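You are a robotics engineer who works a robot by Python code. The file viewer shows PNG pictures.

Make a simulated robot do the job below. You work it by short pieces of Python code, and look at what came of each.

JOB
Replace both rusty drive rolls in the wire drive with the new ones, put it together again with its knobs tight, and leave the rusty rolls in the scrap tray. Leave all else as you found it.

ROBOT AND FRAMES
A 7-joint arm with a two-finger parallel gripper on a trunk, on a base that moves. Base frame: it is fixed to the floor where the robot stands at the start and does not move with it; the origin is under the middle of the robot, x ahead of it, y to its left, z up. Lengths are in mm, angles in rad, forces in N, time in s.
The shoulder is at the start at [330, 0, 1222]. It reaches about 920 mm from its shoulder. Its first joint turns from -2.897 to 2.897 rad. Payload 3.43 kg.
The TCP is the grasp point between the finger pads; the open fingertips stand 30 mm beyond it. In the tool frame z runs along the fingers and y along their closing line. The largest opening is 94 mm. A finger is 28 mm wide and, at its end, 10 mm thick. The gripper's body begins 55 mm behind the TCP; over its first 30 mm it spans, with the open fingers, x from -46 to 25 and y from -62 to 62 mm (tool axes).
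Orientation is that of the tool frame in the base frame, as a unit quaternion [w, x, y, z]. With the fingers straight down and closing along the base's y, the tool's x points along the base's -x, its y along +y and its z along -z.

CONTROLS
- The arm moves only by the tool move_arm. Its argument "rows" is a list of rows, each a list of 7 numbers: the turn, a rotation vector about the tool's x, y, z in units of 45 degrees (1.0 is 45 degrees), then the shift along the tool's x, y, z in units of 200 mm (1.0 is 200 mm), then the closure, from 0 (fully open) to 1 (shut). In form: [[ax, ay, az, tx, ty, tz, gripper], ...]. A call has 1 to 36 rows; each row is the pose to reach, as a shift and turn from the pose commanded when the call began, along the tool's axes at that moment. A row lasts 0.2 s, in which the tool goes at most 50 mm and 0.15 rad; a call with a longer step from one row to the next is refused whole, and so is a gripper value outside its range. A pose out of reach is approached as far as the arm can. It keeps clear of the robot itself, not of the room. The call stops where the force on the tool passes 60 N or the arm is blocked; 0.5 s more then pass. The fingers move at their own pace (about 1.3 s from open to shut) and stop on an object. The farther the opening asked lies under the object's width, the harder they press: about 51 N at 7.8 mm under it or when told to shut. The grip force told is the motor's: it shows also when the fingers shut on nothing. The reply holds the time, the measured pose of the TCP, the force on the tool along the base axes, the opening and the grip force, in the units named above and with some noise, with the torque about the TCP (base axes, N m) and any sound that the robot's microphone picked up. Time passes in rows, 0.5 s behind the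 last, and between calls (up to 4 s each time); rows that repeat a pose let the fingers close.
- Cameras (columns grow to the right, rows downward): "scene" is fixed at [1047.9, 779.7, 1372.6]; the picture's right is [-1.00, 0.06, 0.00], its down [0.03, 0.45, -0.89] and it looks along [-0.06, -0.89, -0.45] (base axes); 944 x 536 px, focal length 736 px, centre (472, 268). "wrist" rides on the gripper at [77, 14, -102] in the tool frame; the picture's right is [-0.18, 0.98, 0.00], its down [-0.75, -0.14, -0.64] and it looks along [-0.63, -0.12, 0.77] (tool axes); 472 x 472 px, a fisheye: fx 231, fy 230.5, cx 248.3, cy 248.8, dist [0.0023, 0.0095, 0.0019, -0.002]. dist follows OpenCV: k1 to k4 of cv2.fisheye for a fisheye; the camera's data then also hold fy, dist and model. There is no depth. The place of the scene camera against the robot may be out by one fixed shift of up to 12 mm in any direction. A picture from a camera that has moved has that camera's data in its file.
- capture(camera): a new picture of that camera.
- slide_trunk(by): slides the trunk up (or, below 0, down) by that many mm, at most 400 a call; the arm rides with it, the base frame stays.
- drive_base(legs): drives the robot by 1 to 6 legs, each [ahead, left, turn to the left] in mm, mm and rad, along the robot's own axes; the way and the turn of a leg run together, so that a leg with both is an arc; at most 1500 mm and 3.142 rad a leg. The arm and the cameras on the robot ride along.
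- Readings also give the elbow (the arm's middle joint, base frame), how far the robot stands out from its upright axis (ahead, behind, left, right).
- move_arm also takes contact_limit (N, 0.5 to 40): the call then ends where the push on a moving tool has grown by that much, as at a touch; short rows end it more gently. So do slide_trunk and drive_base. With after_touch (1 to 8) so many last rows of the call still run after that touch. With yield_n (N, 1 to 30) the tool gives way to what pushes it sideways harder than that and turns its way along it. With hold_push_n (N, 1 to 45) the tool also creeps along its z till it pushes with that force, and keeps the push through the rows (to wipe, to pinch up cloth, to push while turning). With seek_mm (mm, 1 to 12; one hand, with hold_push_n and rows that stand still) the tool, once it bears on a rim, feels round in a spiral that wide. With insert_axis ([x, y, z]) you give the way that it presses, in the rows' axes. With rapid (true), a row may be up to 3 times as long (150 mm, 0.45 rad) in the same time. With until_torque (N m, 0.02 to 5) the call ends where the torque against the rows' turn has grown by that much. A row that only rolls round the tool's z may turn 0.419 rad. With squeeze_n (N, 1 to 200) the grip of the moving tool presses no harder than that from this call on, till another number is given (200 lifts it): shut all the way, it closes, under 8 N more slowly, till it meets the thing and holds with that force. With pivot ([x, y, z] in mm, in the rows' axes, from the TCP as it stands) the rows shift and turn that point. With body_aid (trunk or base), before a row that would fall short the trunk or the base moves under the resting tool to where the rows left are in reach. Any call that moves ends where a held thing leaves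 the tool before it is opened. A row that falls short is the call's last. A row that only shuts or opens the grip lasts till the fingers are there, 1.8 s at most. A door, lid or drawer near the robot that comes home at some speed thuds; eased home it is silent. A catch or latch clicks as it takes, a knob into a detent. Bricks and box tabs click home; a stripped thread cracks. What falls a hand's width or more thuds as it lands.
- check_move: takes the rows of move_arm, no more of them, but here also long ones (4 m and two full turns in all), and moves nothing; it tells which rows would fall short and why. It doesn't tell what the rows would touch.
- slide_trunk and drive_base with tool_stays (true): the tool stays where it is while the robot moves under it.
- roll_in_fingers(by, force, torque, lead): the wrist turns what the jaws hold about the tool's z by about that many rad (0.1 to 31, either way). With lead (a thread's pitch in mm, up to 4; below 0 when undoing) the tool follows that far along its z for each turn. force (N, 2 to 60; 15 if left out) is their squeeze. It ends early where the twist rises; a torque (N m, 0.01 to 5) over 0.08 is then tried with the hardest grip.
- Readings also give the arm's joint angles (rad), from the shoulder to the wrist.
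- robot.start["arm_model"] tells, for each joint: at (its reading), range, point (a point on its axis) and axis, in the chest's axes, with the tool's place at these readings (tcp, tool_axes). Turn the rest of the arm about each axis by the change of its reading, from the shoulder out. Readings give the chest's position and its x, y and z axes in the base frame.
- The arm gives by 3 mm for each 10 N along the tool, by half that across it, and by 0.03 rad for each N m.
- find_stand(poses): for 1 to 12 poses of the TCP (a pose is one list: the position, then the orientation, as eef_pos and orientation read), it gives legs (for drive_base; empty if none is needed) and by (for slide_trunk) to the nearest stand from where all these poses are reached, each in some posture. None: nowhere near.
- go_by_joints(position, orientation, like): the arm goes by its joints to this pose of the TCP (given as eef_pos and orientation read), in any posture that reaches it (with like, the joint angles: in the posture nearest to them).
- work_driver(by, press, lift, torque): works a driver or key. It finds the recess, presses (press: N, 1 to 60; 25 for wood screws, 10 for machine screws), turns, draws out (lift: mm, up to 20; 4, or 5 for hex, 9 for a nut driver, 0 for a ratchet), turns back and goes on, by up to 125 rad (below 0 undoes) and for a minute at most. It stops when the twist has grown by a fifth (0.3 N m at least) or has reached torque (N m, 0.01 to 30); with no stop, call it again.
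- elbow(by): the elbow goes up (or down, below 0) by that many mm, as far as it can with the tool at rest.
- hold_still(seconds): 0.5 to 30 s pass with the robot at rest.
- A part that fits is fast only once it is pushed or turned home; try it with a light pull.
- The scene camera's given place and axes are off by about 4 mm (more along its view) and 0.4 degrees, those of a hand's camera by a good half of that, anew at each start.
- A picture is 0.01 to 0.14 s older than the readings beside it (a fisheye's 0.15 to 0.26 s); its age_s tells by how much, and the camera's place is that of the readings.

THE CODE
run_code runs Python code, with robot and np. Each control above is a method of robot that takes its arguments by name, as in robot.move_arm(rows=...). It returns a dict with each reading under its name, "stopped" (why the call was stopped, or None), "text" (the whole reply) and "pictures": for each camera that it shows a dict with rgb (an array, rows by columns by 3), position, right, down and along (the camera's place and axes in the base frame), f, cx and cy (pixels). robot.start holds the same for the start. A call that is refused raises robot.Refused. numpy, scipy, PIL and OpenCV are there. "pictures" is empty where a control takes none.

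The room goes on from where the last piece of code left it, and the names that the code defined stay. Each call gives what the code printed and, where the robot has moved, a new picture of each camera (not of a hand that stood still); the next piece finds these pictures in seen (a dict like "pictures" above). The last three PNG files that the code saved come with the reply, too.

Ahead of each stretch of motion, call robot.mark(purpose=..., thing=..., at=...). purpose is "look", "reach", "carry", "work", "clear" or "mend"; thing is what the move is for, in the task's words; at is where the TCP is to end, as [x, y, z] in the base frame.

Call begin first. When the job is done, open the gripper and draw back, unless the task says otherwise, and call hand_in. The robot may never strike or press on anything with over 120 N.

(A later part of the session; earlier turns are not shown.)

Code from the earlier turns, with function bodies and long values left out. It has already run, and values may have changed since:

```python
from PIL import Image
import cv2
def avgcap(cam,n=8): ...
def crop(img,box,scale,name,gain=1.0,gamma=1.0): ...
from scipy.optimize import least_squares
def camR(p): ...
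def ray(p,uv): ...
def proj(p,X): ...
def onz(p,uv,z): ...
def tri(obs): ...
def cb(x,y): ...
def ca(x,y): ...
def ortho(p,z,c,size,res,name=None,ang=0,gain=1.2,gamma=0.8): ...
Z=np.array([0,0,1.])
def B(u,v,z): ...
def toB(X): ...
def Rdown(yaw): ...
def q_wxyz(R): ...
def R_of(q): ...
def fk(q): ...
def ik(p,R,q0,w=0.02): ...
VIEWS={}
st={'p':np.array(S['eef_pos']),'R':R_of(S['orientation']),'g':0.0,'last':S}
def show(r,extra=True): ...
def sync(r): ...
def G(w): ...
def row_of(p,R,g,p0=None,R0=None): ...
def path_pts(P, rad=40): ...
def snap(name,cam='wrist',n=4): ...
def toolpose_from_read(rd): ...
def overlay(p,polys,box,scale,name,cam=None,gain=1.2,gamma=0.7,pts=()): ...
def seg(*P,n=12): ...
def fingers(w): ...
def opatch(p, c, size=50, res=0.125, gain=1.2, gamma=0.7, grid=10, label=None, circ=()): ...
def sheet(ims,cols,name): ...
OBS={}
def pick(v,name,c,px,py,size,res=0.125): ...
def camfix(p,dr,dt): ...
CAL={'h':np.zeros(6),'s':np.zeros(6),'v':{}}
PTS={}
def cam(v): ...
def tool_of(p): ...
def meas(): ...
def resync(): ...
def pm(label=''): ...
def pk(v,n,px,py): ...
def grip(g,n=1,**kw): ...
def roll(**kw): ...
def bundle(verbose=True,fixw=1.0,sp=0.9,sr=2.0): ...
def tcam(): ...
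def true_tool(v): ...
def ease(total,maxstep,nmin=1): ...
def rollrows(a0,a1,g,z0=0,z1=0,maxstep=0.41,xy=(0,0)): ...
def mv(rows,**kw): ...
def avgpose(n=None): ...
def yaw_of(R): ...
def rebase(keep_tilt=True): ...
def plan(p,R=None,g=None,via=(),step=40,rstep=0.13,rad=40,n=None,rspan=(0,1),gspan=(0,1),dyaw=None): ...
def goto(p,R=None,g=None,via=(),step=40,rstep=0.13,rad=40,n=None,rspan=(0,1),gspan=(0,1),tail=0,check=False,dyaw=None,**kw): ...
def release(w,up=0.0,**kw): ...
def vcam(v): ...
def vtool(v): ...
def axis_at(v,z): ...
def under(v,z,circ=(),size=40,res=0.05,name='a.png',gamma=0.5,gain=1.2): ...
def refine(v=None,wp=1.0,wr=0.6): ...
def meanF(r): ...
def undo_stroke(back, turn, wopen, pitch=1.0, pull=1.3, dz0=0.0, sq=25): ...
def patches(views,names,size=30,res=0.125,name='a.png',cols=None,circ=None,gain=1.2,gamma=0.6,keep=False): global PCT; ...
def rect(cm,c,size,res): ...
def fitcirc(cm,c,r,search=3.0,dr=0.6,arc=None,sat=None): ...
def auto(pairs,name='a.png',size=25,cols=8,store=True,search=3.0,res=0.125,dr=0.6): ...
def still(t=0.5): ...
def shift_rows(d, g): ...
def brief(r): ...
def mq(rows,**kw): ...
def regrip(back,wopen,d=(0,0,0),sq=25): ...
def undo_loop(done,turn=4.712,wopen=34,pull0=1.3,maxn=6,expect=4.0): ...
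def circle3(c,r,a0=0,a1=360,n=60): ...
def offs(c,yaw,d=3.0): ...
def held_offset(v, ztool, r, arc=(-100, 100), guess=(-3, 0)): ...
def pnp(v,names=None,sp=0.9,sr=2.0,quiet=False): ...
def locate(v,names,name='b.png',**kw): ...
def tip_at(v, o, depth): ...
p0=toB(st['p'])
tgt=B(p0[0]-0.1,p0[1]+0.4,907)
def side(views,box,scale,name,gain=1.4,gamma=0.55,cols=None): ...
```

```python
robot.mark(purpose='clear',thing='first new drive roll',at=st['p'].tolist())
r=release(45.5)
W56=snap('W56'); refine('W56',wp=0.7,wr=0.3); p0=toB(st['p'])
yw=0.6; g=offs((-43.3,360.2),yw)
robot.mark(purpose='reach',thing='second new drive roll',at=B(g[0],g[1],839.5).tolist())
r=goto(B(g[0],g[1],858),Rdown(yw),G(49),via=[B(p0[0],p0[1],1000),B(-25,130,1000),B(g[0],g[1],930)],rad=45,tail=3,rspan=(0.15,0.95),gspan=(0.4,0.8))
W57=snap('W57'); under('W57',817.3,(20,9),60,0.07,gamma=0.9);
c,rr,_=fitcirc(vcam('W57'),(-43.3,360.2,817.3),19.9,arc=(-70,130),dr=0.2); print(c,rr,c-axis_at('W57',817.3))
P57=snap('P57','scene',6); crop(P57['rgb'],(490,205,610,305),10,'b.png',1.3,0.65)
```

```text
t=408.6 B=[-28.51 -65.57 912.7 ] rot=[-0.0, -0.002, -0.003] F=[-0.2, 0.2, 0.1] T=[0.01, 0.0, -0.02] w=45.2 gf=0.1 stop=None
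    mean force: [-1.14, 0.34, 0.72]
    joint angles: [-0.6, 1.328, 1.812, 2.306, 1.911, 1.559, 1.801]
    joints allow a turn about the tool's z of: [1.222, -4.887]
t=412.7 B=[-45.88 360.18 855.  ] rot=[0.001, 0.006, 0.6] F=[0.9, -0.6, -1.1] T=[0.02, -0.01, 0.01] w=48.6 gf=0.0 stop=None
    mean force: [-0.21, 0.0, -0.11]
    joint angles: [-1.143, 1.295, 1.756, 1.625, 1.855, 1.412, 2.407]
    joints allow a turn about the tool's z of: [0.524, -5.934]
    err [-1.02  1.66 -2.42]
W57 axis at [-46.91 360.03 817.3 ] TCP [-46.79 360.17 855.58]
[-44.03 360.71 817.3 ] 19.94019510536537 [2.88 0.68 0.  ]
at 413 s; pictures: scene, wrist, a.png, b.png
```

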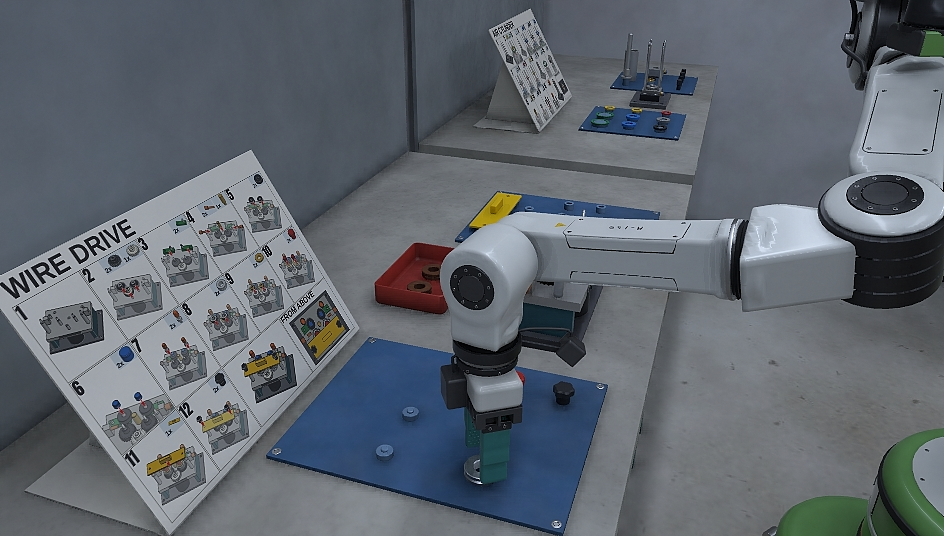

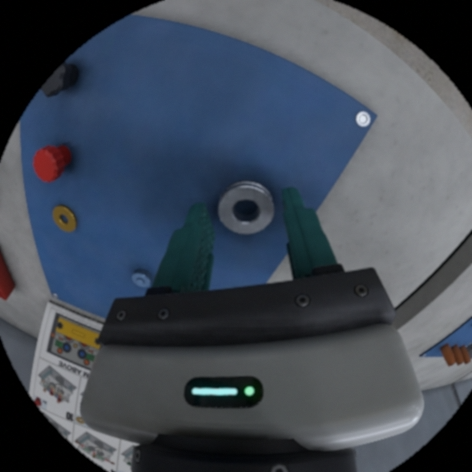

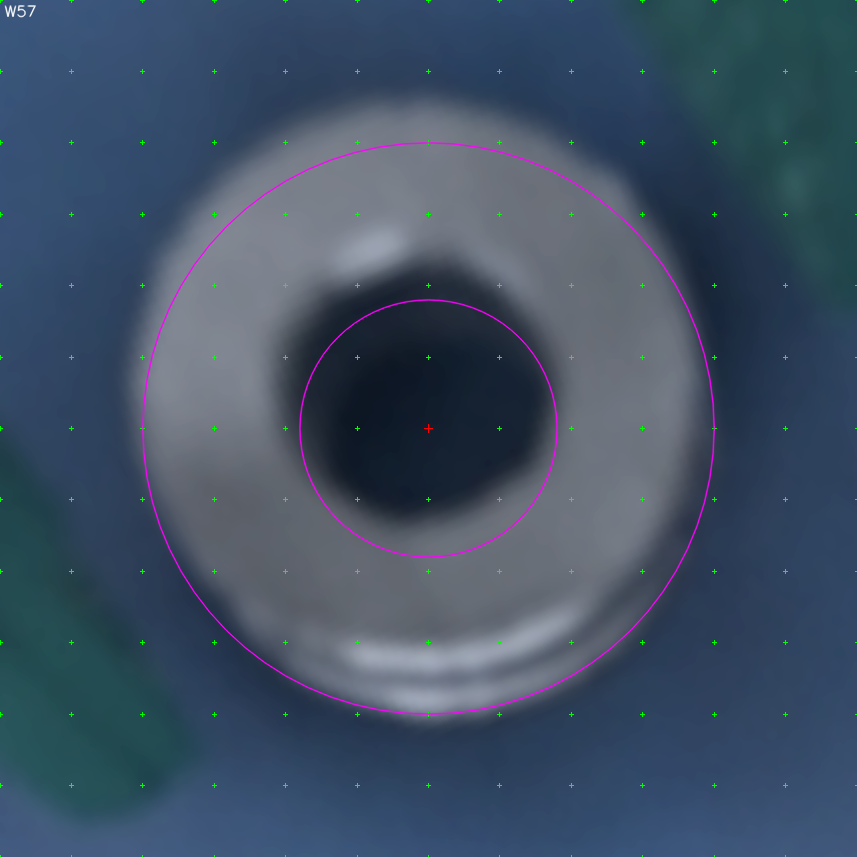

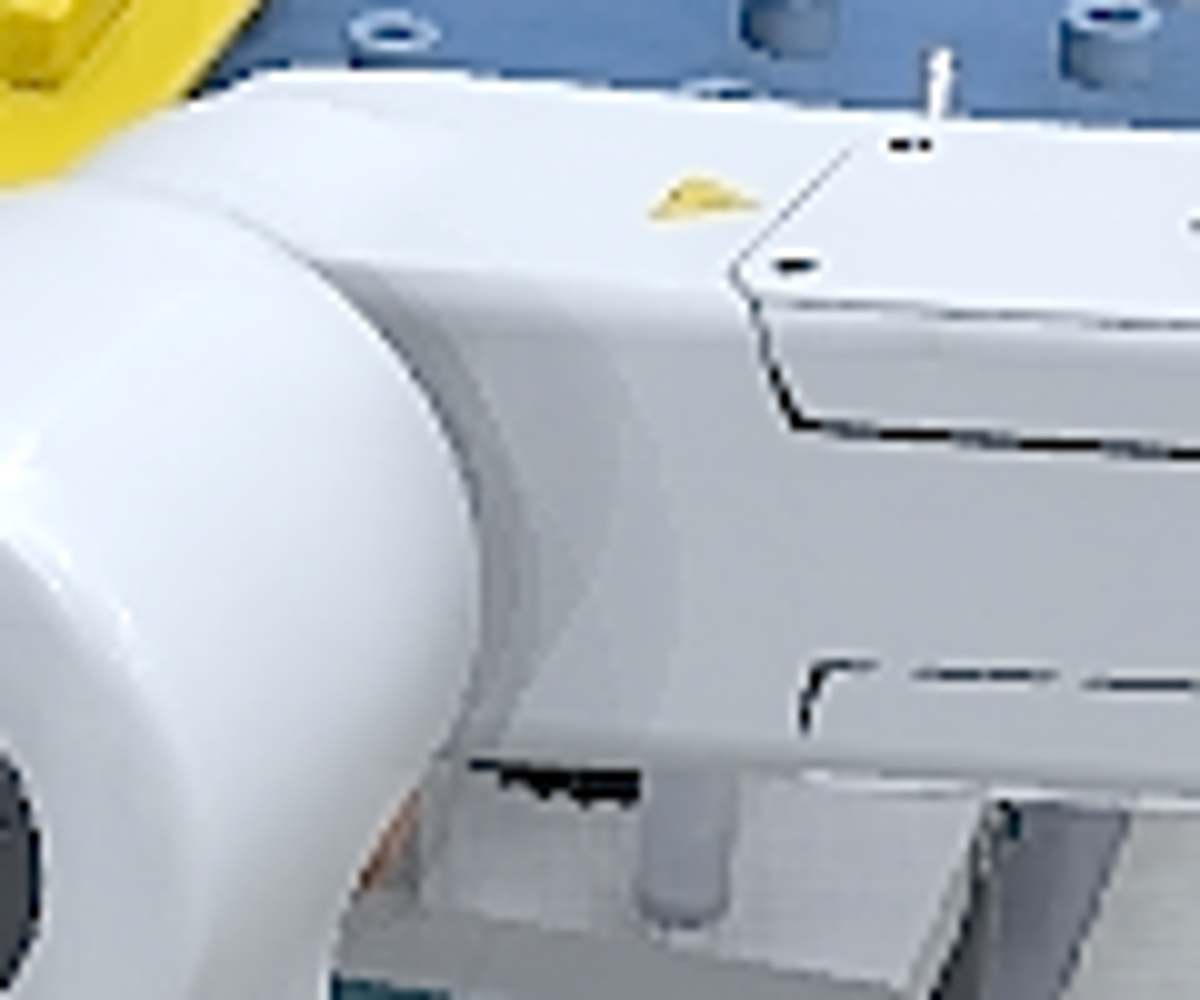

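```python
refine('W57',wp=1.0,wr=0.3); p0=toB(st['p'])
tgt=B(p0[0]+0.4,p0[1]-1.0,839.2)
r=goto(tgt,Rdown(yw),G(46),step=9)
r=grip(1.0,1,squeeze_n=40); W58=snap('W58')
assert 38<r['gripper_width']<41
zg=vtool('W58')[0][2]; print('grip z',zg)
refine('W58',wp=0.7,wr=0.3); p0=toB(st['p'])
robot.mark(purpose='carry',thing='second new drive roll',at=B(-31,-3.7,913).tolist())
r=goto(B(-31,-3.7,953),Rdown(0),via=[B(p0[0],p0[1],930),B(-25,130,1003),B(-31,-3.7,1003)],rad=45,tail=3,rspan=(0.1,0.9))
W59=snap('W59'); o2,rr,im2=held_offset('W59',zg-817.3,19.9); print(o2,rr,'far edge',o2[0]-rr); sheet([im2],1,'a.png')
locate('W59','wg m2 n1 t2 s2 t1'); print(tip_at('W59',(o2[0]-rr+20,0),34))
```

```text
t=413.8 B=[-44.78 358.58 840.8 ] rot=[-0.0, -0.002, 0.6] F=[-0.1, 0.3, -0.3] T=[-0.04, 0.02, -0.01] w=45.9 gf=0.0 stop=None
    joint angles: [-1.14, 1.276, 1.773, 1.609, 1.88, 1.384, 2.409]
    joints allow a turn about the tool's z of: [0.524, -5.934]
    err [ 1.62 -0.4   0.66]
t=414.9 B=[-45.   358.59 840.6 ] rot=[-0.0, -0.002, 0.6] F=[0.3, -0.2, 0.1] T=[-0.01, -0.02, 0.03] w=38.9 gf=37.3 stop=None
    mean force: [0.17, -0.09, -0.14]
    joint angles: [-1.14, 1.276, 1.775, 1.609, 1.88, 1.384, 2.409]
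    joints allow a turn about the tool's z of: [0.524, -5.934]
grip z 839.6808305055495
t=418.6 B=[-29.06  -6.19 954.8 ] rot=[0.002, -0.0, 0.004] F=[-1.8, -0.6, -1.4] T=[-0.01, -0.01, 0.02] w=38.9 gf=37.2 stop=None
    mean force: [0.07, 0.15, -1.33]
    joint angles: [-0.747, 1.367, 1.696, 2.339, 1.803, 1.625, 1.936]
    joints allow a turn about the tool's z of: [1.047, -5.061]
    err [ 1.02 -2.37  1.76]
[-2.53  0.16] 19.19754444448799 far edge -21.726958193575726
W59 TCP [-30.33  -5.91 954.79] [-0.0004, -0.0009, 0.0034] res {'wg': 0.1, 'm2': 0.3, 'n1': 0.1, 't2': 0.1, 's2': 0.2, 't1': 0.1}
[-28.57  -5.91 920.79]
at 419 s; pictures: scene, wrist, a.png, b.png
```

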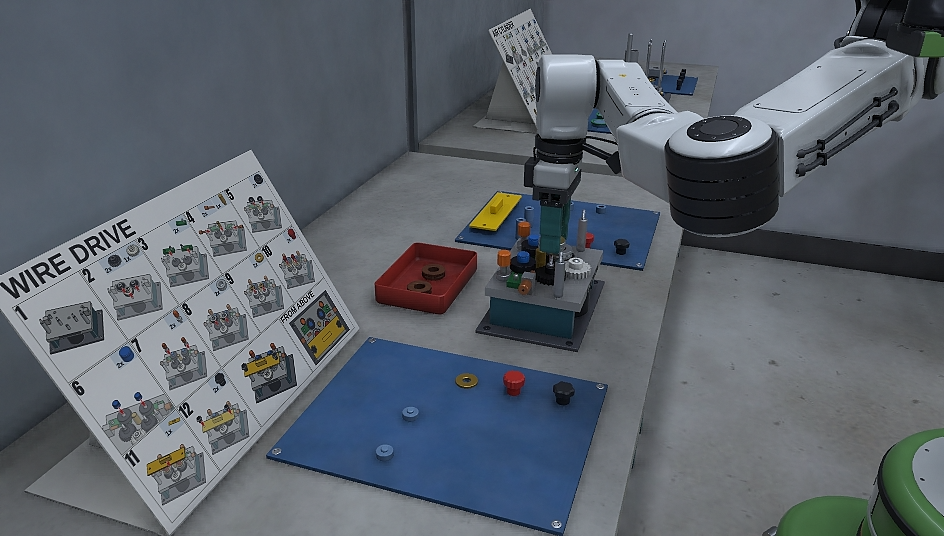

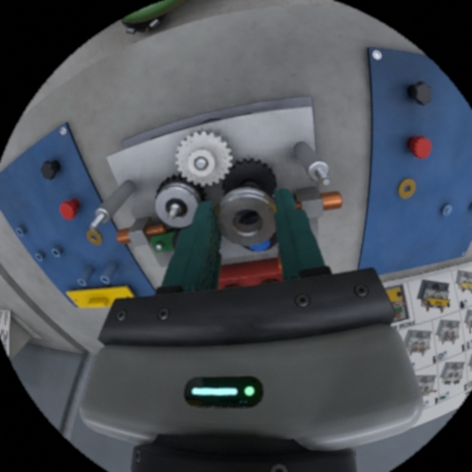

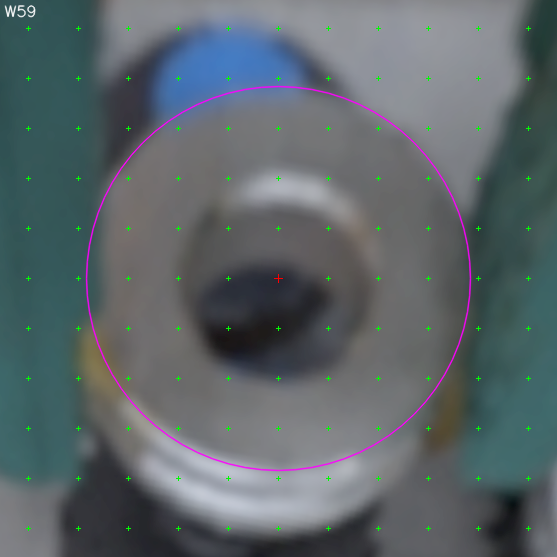

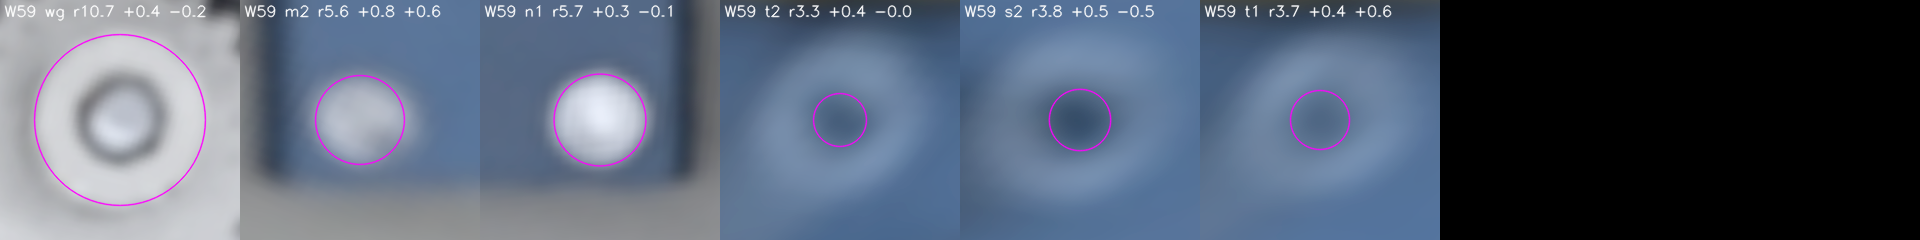

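```python
refine('W59',wr=0.4)
tgt=B(-30.0,-3.7,929)
r=goto(tgt,Rdown(0),via=[tgt+Z*18],rad=5,step=9,tail=3)
W60=snap('W60'); locate('W60','wg m2 n1 s2 t2'); tp=tip_at('W60',(-1.9,0),34); print(tp)
under('W60',vtool('W60')[0][2]-22.4,(),60,0.08,gamma=0.7);
```

```text
t=420.1 B=[-29.84  -5.11 928.6 ] rot=[0.002, -0.0, -0.001] F=[0.3, 0.4, -1.3] T=[0.01, 0.02, -0.02] w=38.9 gf=37.3 stop=None
    mean force: [0.03, 0.13, -0.98]
    joint angles: [-0.754, 1.335, 1.765, 2.314, 1.874, 1.592, 1.953]
    joints allow a turn about the tool's z of: [1.047, -5.061]
    err [ 0.34 -0.83 -0.92]
W60 TCP [-30.52  -4.39 928.38] [-0.0006, -0.0006, 0.0034] res {'wg': 0.2, 'm2': 0.1, 'n1': 0.1, 's2': 0.1, 't2': 0.3}
[-28.59  -4.39 894.38]
W60 axis at [-30.5   -4.39 905.98] TCP [-30.52  -4.39 928.38]
at 420 s; pictures: scene, wrist, b.png, a.png
```

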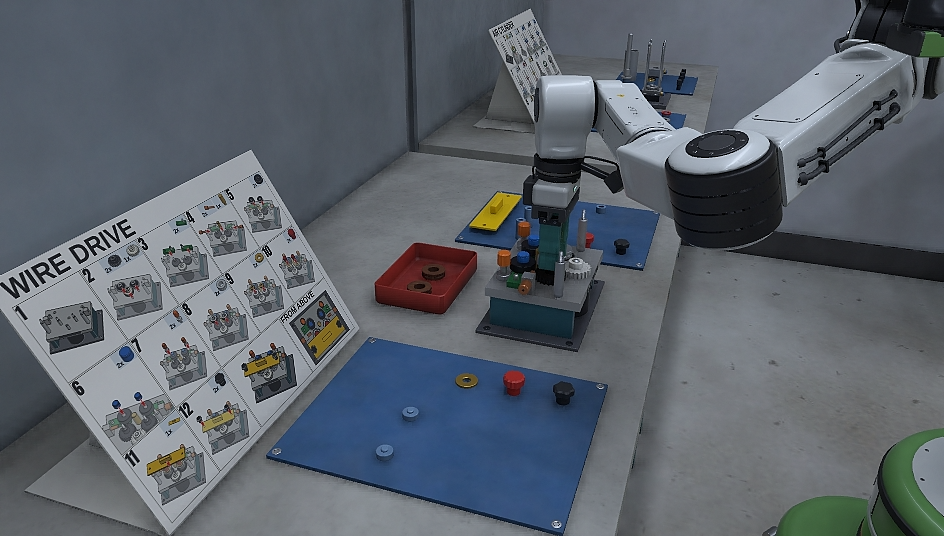

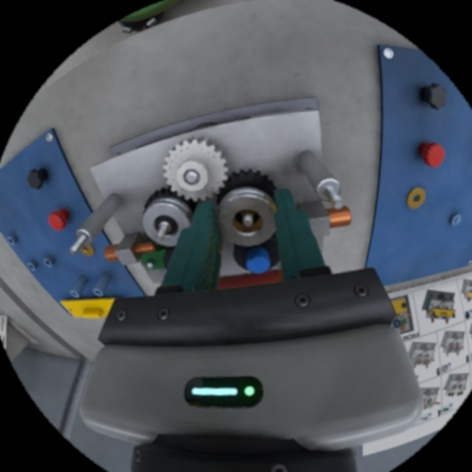

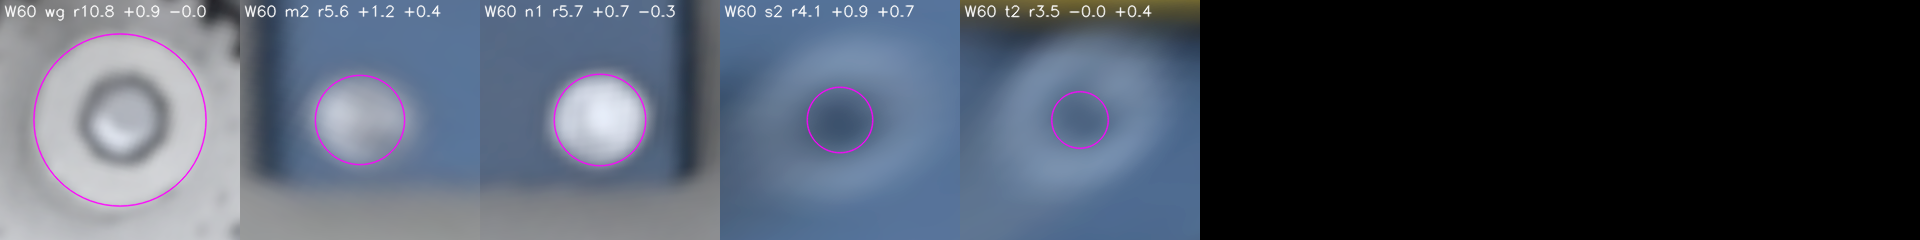

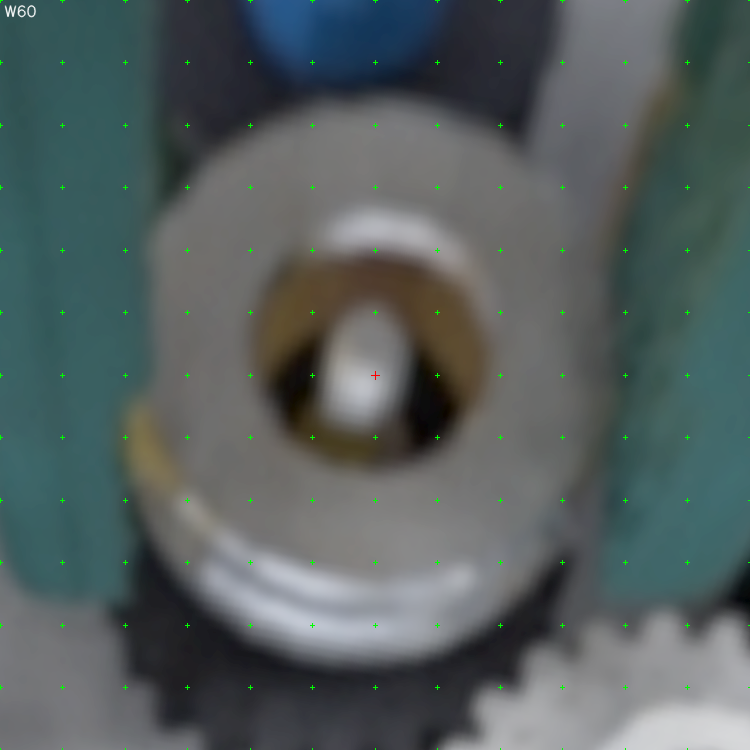

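```python
refine('W60',wr=0.0); p0=toB(st['p'])
robot.mark(purpose='work',thing='second new drive roll',at=B(-30,-3.7,913).tolist())
r=goto(B(p0[0]+0.3,p0[1]+0.6,907),via=[B(p0[0]+0.3,p0[1]+0.6,925)],rad=1,step=3.5,contact_limit=10)
W61=snap('W61'); side(['W48','W61'],(205,165,305,265),8,'a.png')
```

```text
t=422.2 B=[-31.13  -0.98 913.3 ] rot=[0.0, 0.0, 0.004] F=[-0.2, -0.3, 1.0] T=[-0.02, -0.02, 0.02] w=38.9 gf=37.3 stop=stopped in row 8: the force on the tool changed by as much as was asked; the commanded pose now lies on the row's line, as far along as the tool got
    joint angles: [-0.759, 1.321, 1.801, 2.302, 1.909, 1.571, 1.962]
    joints allow a turn about the tool's z of: [1.047, -5.061]
    stopped in row 8: the force on the tool changed by as much as was asked; the commanded pose now lies on the row's line, as far along as the tool got
    err [-0.74  2.37  6.43]
at 422 s; pictures: scene, wrist, a.png
```

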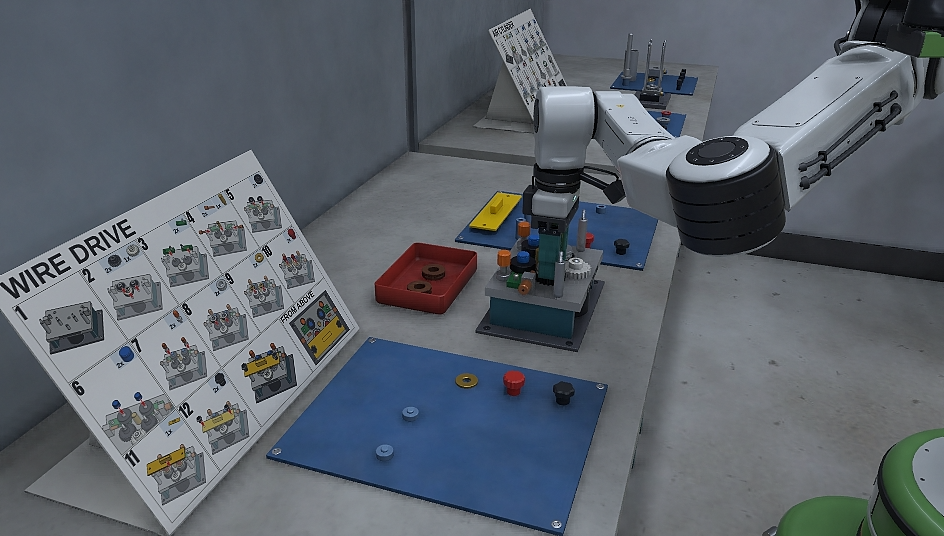

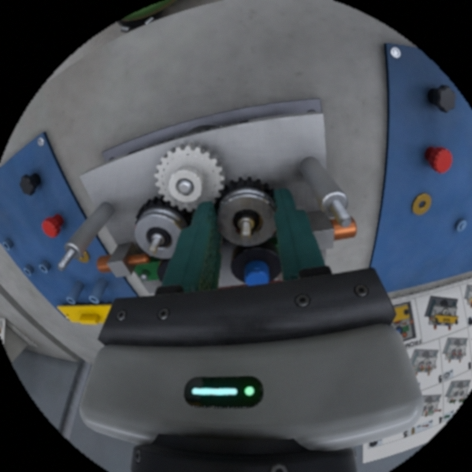

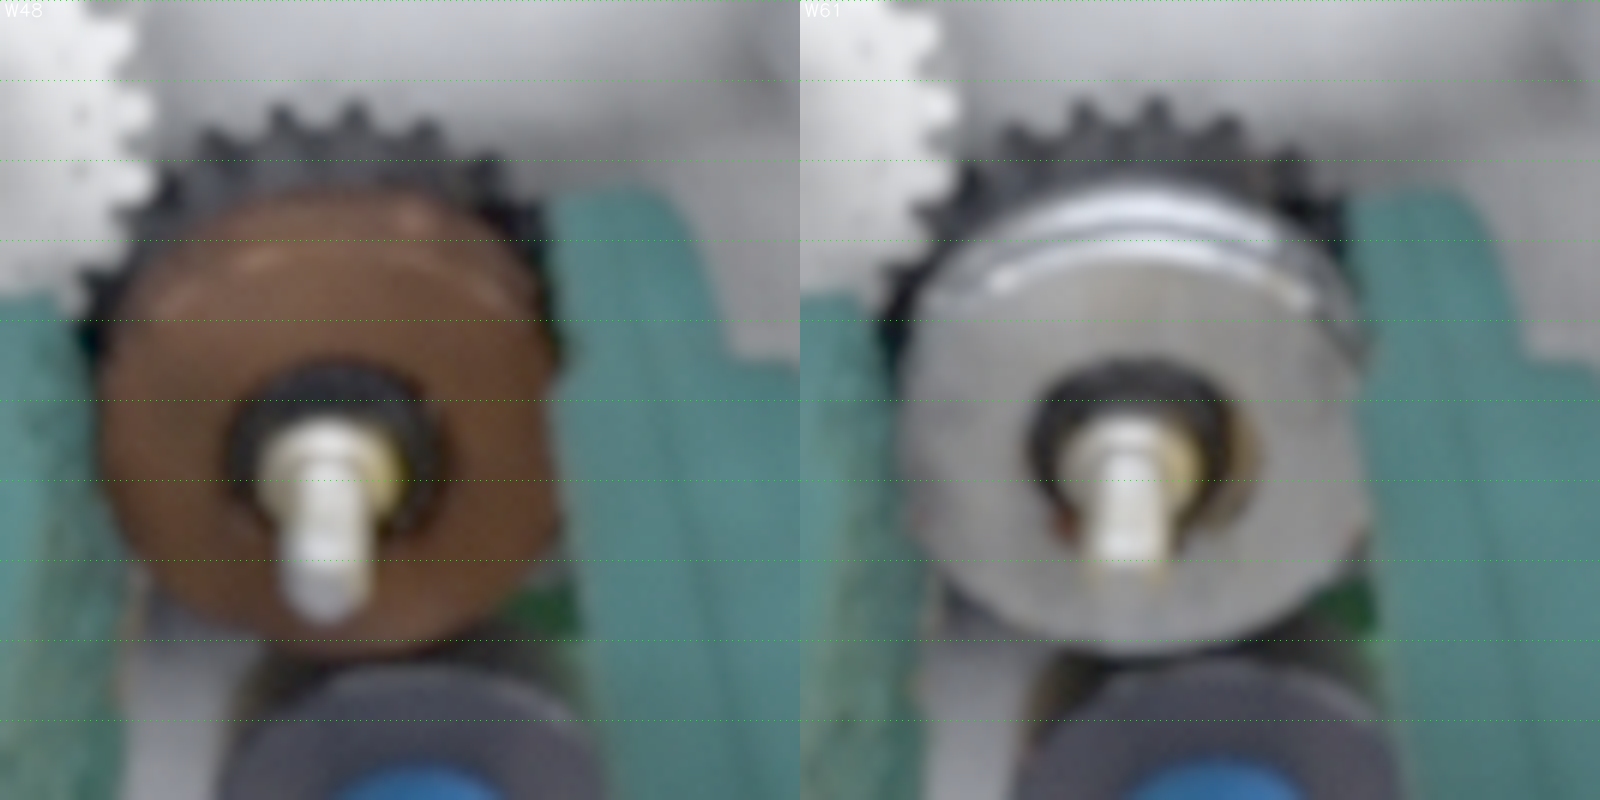

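```python
robot.mark(purpose='clear',thing='second new drive roll',at=st['p'].tolist())
r=release(45.5)
W62=snap('W62'); refine('W62',wp=0.7,wr=0.3); p0=toB(st['p'])
for v in ('W36','W51'): print(fitcirc(vcam(v),(31.5,203.3,808.5),15.2))
yw=0.2; g=offs((31.5,203.3),yw,2.0)
robot.mark(purpose='reach',thing='left brass washer',at=B(g[0],g[1],836).tolist())
r=goto(B(g[0],g[1],848),Rdown(yw),G(37),via=[B(p0[0],p0[1],992),B(g[0],g[1],992)],rad=48,tail=3,rspan=(0.15,0.95),gspan=(0.3,0.7))
W63=snap('W63'); under('W63',808.5,(15,5),50,0.07,gamma=0.8);
c,rr,_=fitcirc(vcam('W63'),(31.5,203.3,808.5),15.2); d=c-axis_at('W63',808.5); print(c,rr,d)
```

```text
t=423.2 B=[-32.33  -1.49 913.6 ] rot=[0.0, 0.0, 0.004] F=[-0.1, 1.0, 0.3] T=[-0.01, -0.01, -0.01] w=45.0 gf=0.0 stop=None
    mean force: [0.43, -1.1, 0.27]
    joint angles: [-0.764, 1.321, 1.803, 2.306, 1.911, 1.571, 1.962]
    joints allow a turn about the tool's z of: [1.047, -5.061]
(array([ 31.36, 203.22, 808.5 ]), np.float64(15.33641275660423), np.float64(2.5679727566663293))
(array([ 30.79, 203.17, 808.5 ]), np.float64(14.826784960542824), np.float64(3.5425711266666133))
t=426.5 B=[ 27.7 201.8 849. ] rot=[0.007, 0.005, 0.2] F=[-0.2, 0.0, 0.0] T=[-0.02, 0.02, -0.03] w=37.1 gf=0.1 stop=None
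    mean force: [0.23, 0.05, -0.13]
    joint angles: [-0.909, 1.269, 1.791, 1.782, 1.915, 1.436, 2.407]
    joints allow a turn about the tool's z of: [0.524, -5.76]
    err [-1.47 -1.33  0.23]
W63 axis at [ 27.79 201.69 808.5 ] TCP [ 28.07 201.58 848.23]
[ 30.14 203.45 808.5 ] 15.285668654022462 [2.35 1.76 0.  ]
at 427 s; pictures: scene, wrist, a.png
```

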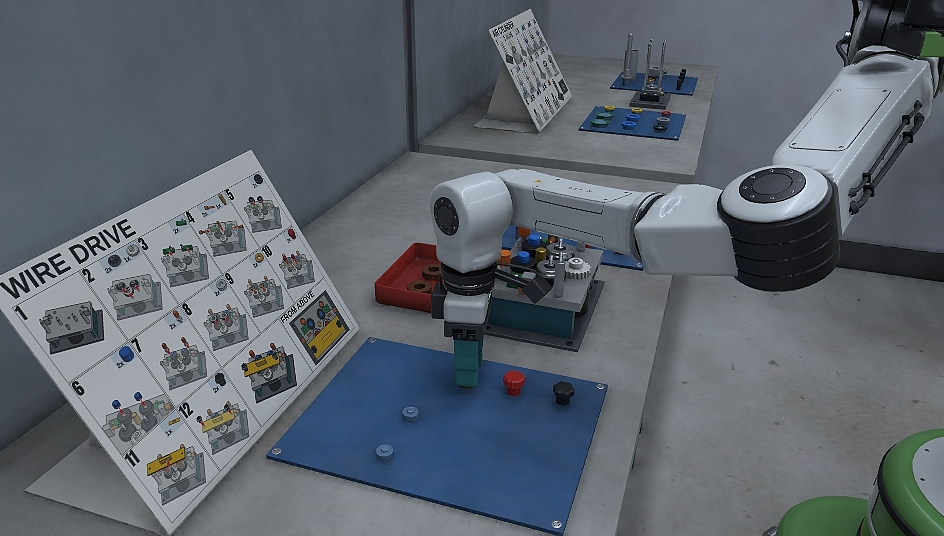

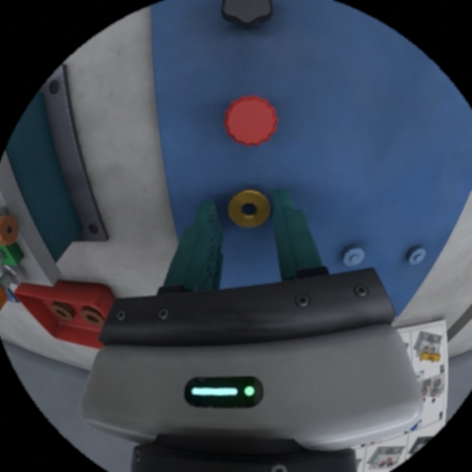

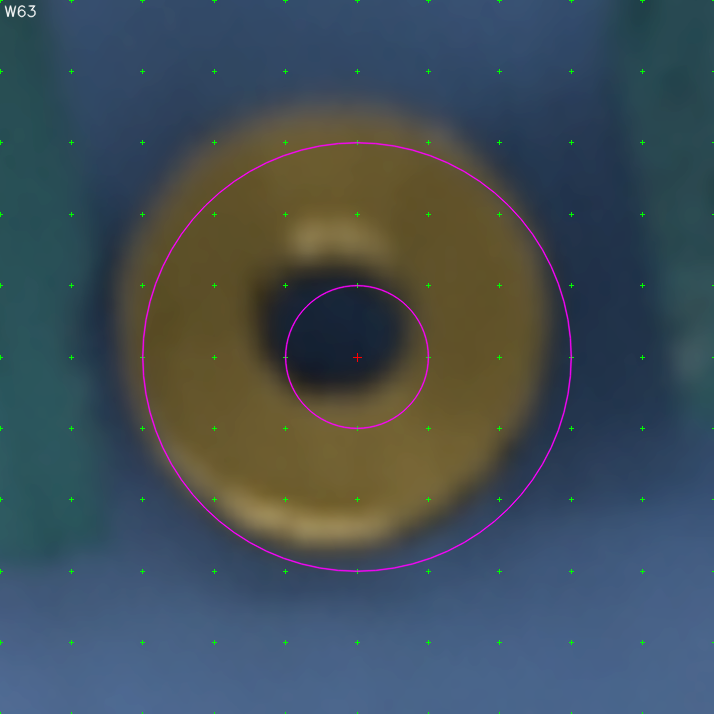

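```python
refine('W63',wr=0.7); p0=toB(st['p'])
tgt=B(p0[0]+0.1,p0[1]+1.3,831)
r=goto(tgt,Rdown(yw),via=[tgt+Z*11],rad=3,step=3.5,contact_limit=3,rspan=(0,0.4))
assert r['stopped'] and avgpose()[0][2]<837.6
robot.mark(purpose='carry',thing='left brass washer',at=B(-30,-3.7,921).tolist())
r=grip(1.0,1,squeeze_n=22); W64=snap('W64')
assert 27.5<r['gripper_width']<31
refine('W64',wp=0.7,wr=0.3); p0=toB(st['p'])
r=goto(B(-30.2,-3.7,951),Rdown(0),via=[B(p0[0],p0[1],995),B(-30.2,-3.7,995)],rad=42,tail=3,rspan=(0.1,0.9))
W65=snap('W65'); o2,rr,im2=held_offset('W65',27.3,15.2,arc=None,guess=(-2,0)); print(o2,rr)
o1,rr,im1=held_offset('W35',27.3,15.2,arc=None,guess=(-2,0)); print(o1,rr); sheet([im1,im2],2,'a.png')
locate('W65','wg m2 n1 t2 s2 t1'); print(tip_at('W65',o2,30))
```

```text
t=428.3 B=[ 31.   203.51 835.4 ] rot=[-0.004, 0.001, 0.2] F=[0.0, -0.4, 0.9] T=[0.01, 0.03, 0.02] w=37.1 gf=0.1 stop=stopped in row 6: the force on the tool changed by as much as was asked; the commanded pose now lies on the row's line, as far along as the tool got
    joint angles: [-0.908, 1.253, 1.806, 1.756, 1.93, 1.407, 2.421]
    joints allow a turn about the tool's z of: [0.524, -5.934]
    stopped in row 6: the force on the tool changed by as much as was asked; the commanded pose now lies on the row's line, as far along as the tool got
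    err [2.66 0.43 4.71]
t=429.3 B=[ 30.66 203.8  835.3 ] rot=[-0.004, 0.003, 0.2] F=[-1.3, 0.7, 1.6] T=[-0.01, 0.08, 0.01] w=29.3 gf=19.3 stop=None
    mean force: [0.04, 0.04, 1.42]
    joint angles: [-0.908, 1.253, 1.806, 1.756, 1.93, 1.408, 2.421]
    joints allow a turn about the tool's z of: [0.524, -5.934]
t=432.4 B=[-32.78  -1.46 951.4 ] rot=[-0.004, 0.001, -0.003] F=[0.4, 0.5, 0.0] T=[-0.02, 0.03, 0.02] w=29.1 gf=18.9 stop=None
    mean force: [-0.03, -0.12, -0.37]
    joint angles: [-0.759, 1.382, 1.723, 2.34, 1.812, 1.592, 1.946]
    joints allow a turn about the tool's z of: [1.047, -5.061]
    err [-1.36  1.57 -0.06]
[0.91 0.37] 15.409614548500151
[-0.68  0.08] 15.538185192802835
W65 TCP [-32.51  -2.59 950.69] [-0.0054, -0.0017, -0.0006] res {'wg': 0.2, 'm2': 0.1, 'n1': 0.0, 't2': 0.1, 's2': 0.2, 't1': 0.2}
[-33.3   -2.35 920.69]
at 432 s; pictures: scene, wrist, a.png, b.png
```

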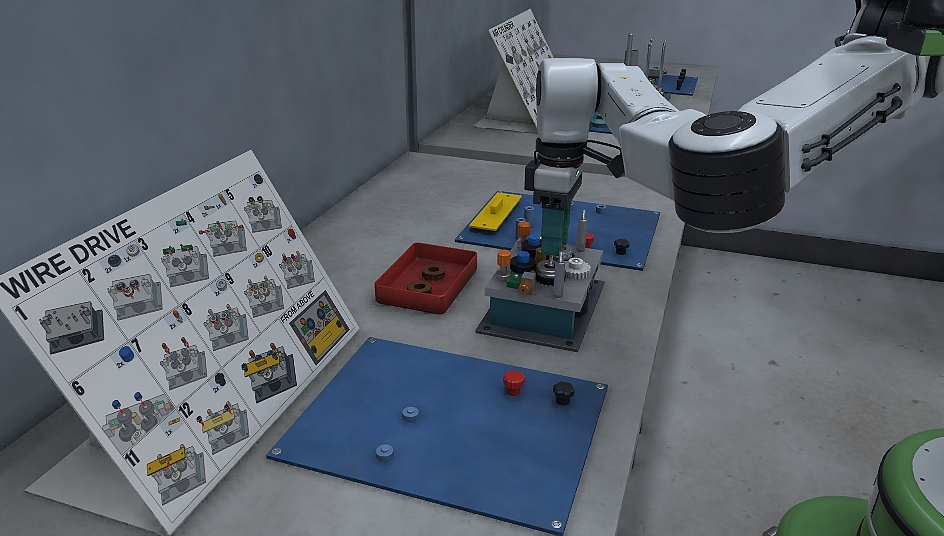

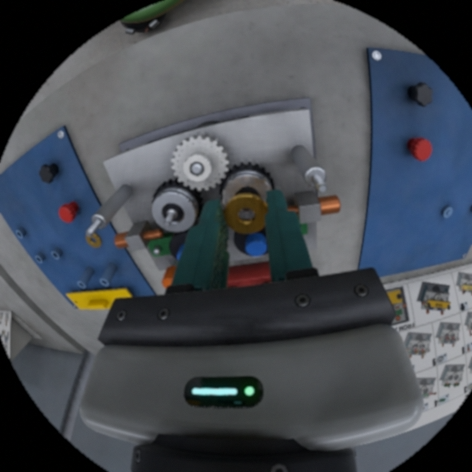

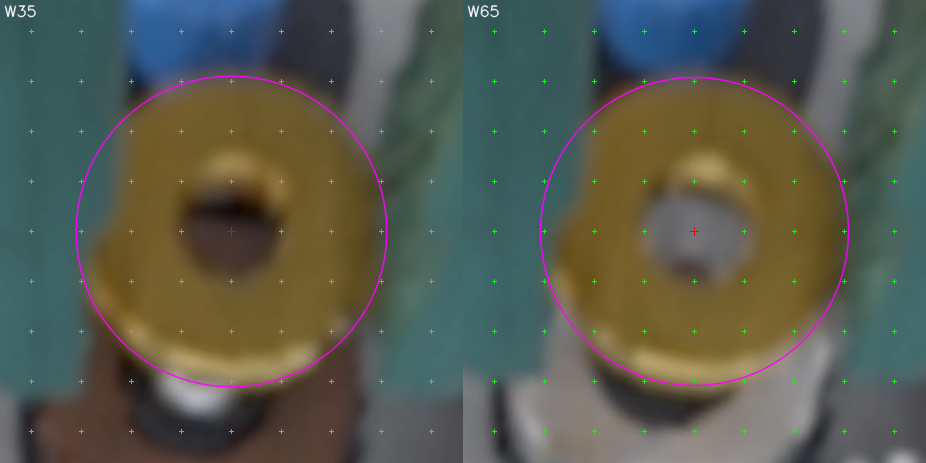

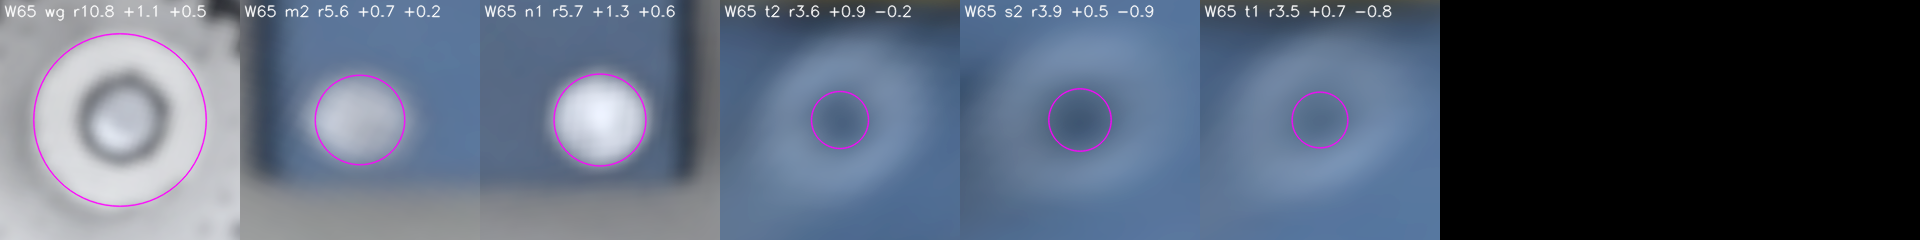

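```python
refine('W65',wr=0.5)
ow=np.array([0.6,0.2])
tgt=B(-28.1+0.6,-3.8,929)
r=goto(tgt,Rdown(-0.08),via=[tgt+Z*15],rad=4,step=5,contact_limit=3,tail=2,rspan=(0,0.4))
W66=snap('W66'); locate('W66','wg m2 n1 s2'); print(tip_at('W66',ow,30))
under('W66',vtool('W66')[0][2]-27.3,(15,5),50,0.07,gamma=0.7);
```

```text
t=434.2 B=[-25.61  -4.85 930.6 ] rot=[0.007, 0.003, -0.078] F=[-1.3, 2.5, -1.0] T=[0.04, 0.04, 0.02] w=29.1 gf=18.6 stop=None
    mean force: [-1.48, 2.15, -0.66]
    joint angles: [-0.738, 1.358, 1.763, 2.302, 1.855, 1.58, 2.03]
    joints allow a turn about the tool's z of: [1.047, -5.061]
    err [ 1.76 -1.1   1.97]
W66 TCP [-26.09  -5.18 931.08] [0.0039, 0.0025, -0.0771] res {'wg': 0.1, 'm2': 0.2, 'n1': 0.1, 's2': 0.3}
[-26.79  -4.85 901.09]
W66 axis at [-26.2   -5.11 903.78] TCP [-26.09  -5.18 931.08]
at 434 s; pictures: scene, wrist, b.png, a.png
```

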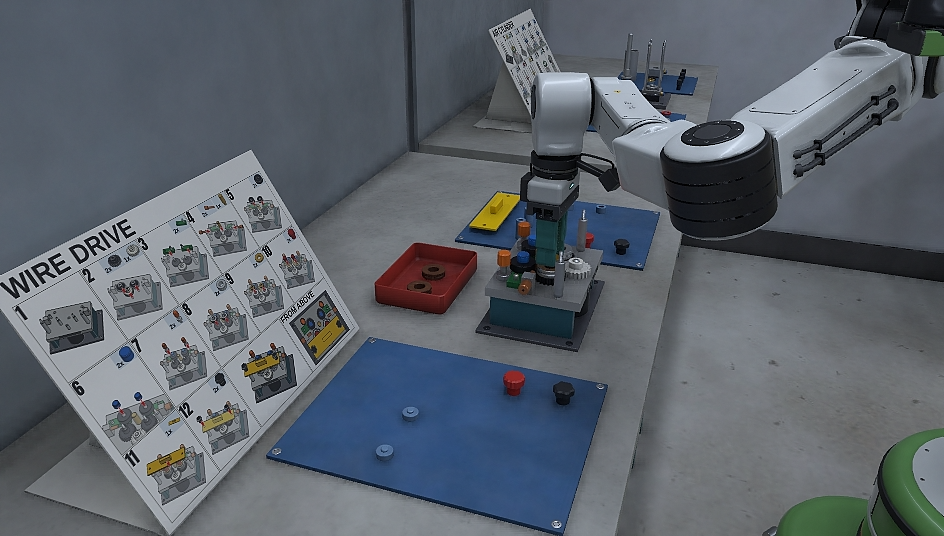

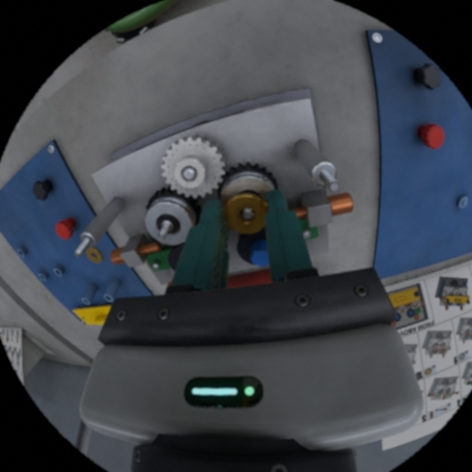

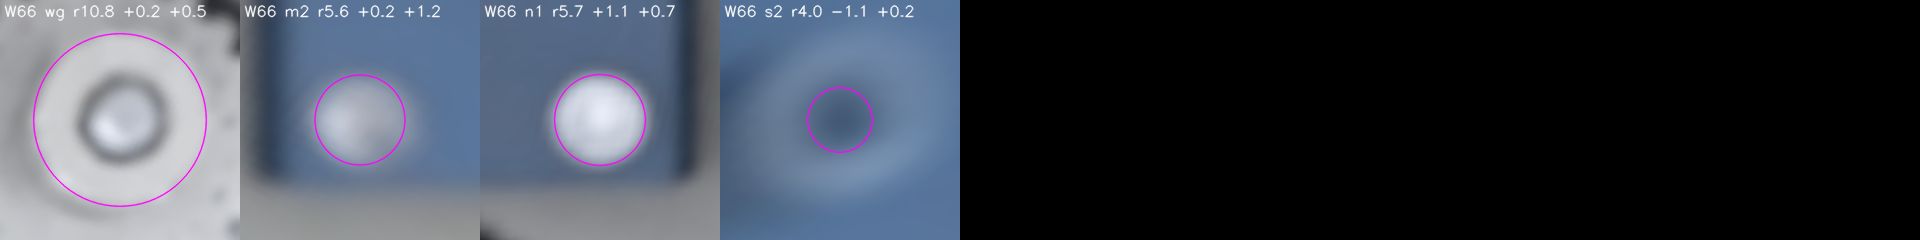

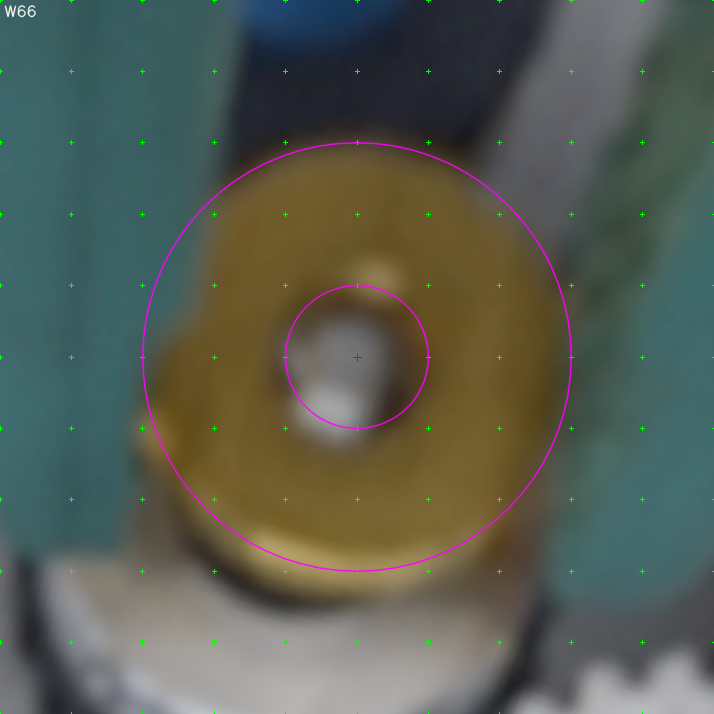

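```python
refine('W66',wr=0.4); p0=toB(st['p'])
robot.mark(purpose='work',thing='left brass washer',at=B(-27.5,-3.8,921).tolist())
tgt=B(p0[0]-1.5,p0[1]+1.1,917)
r=goto(tgt,Rdown(-0.08),via=[tgt+Z*12],rad=1,step=3,contact_limit=4,rspan=(0,0.3))
W67=snap('W67'); locate('W67','wg m2 n1 s2'); print(tip_at('W67',ow,30))
side(['W34','W67'],(205,165,305,265),8,'a.png')
```

```text
t=435.9 B=[-26.83  -4.28 923.  ] rot=[0.005, 0.003, -0.08] F=[-0.7, 0.2, 0.0] T=[0.0, -0.02, 0.0] w=29.1 gf=19.3 stop=stopped in row 6: the force on the tool changed by as much as was asked; the commanded pose now lies on the row's line, as far along as the tool got
    joint angles: [-0.744, 1.349, 1.787, 2.297, 1.878, 1.566, 2.035]
    joints allow a turn about the tool's z of: [1.047, -5.236]
    stopped in row 6: the force on the tool changed by as much as was asked; the commanded pose now lies on the row's line, as far along as the tool got
    err [1.08 0.24 5.28]
W67 TCP [-27.05  -3.96 922.36] [0.0038, 0.0012, -0.0773] res {'wg': 0.1, 'm2': 0.1, 'n1': 0.0, 's2': 0.3}
[-27.71  -3.62 892.36]
at 436 s; pictures: scene, wrist, b.png, a.png
```

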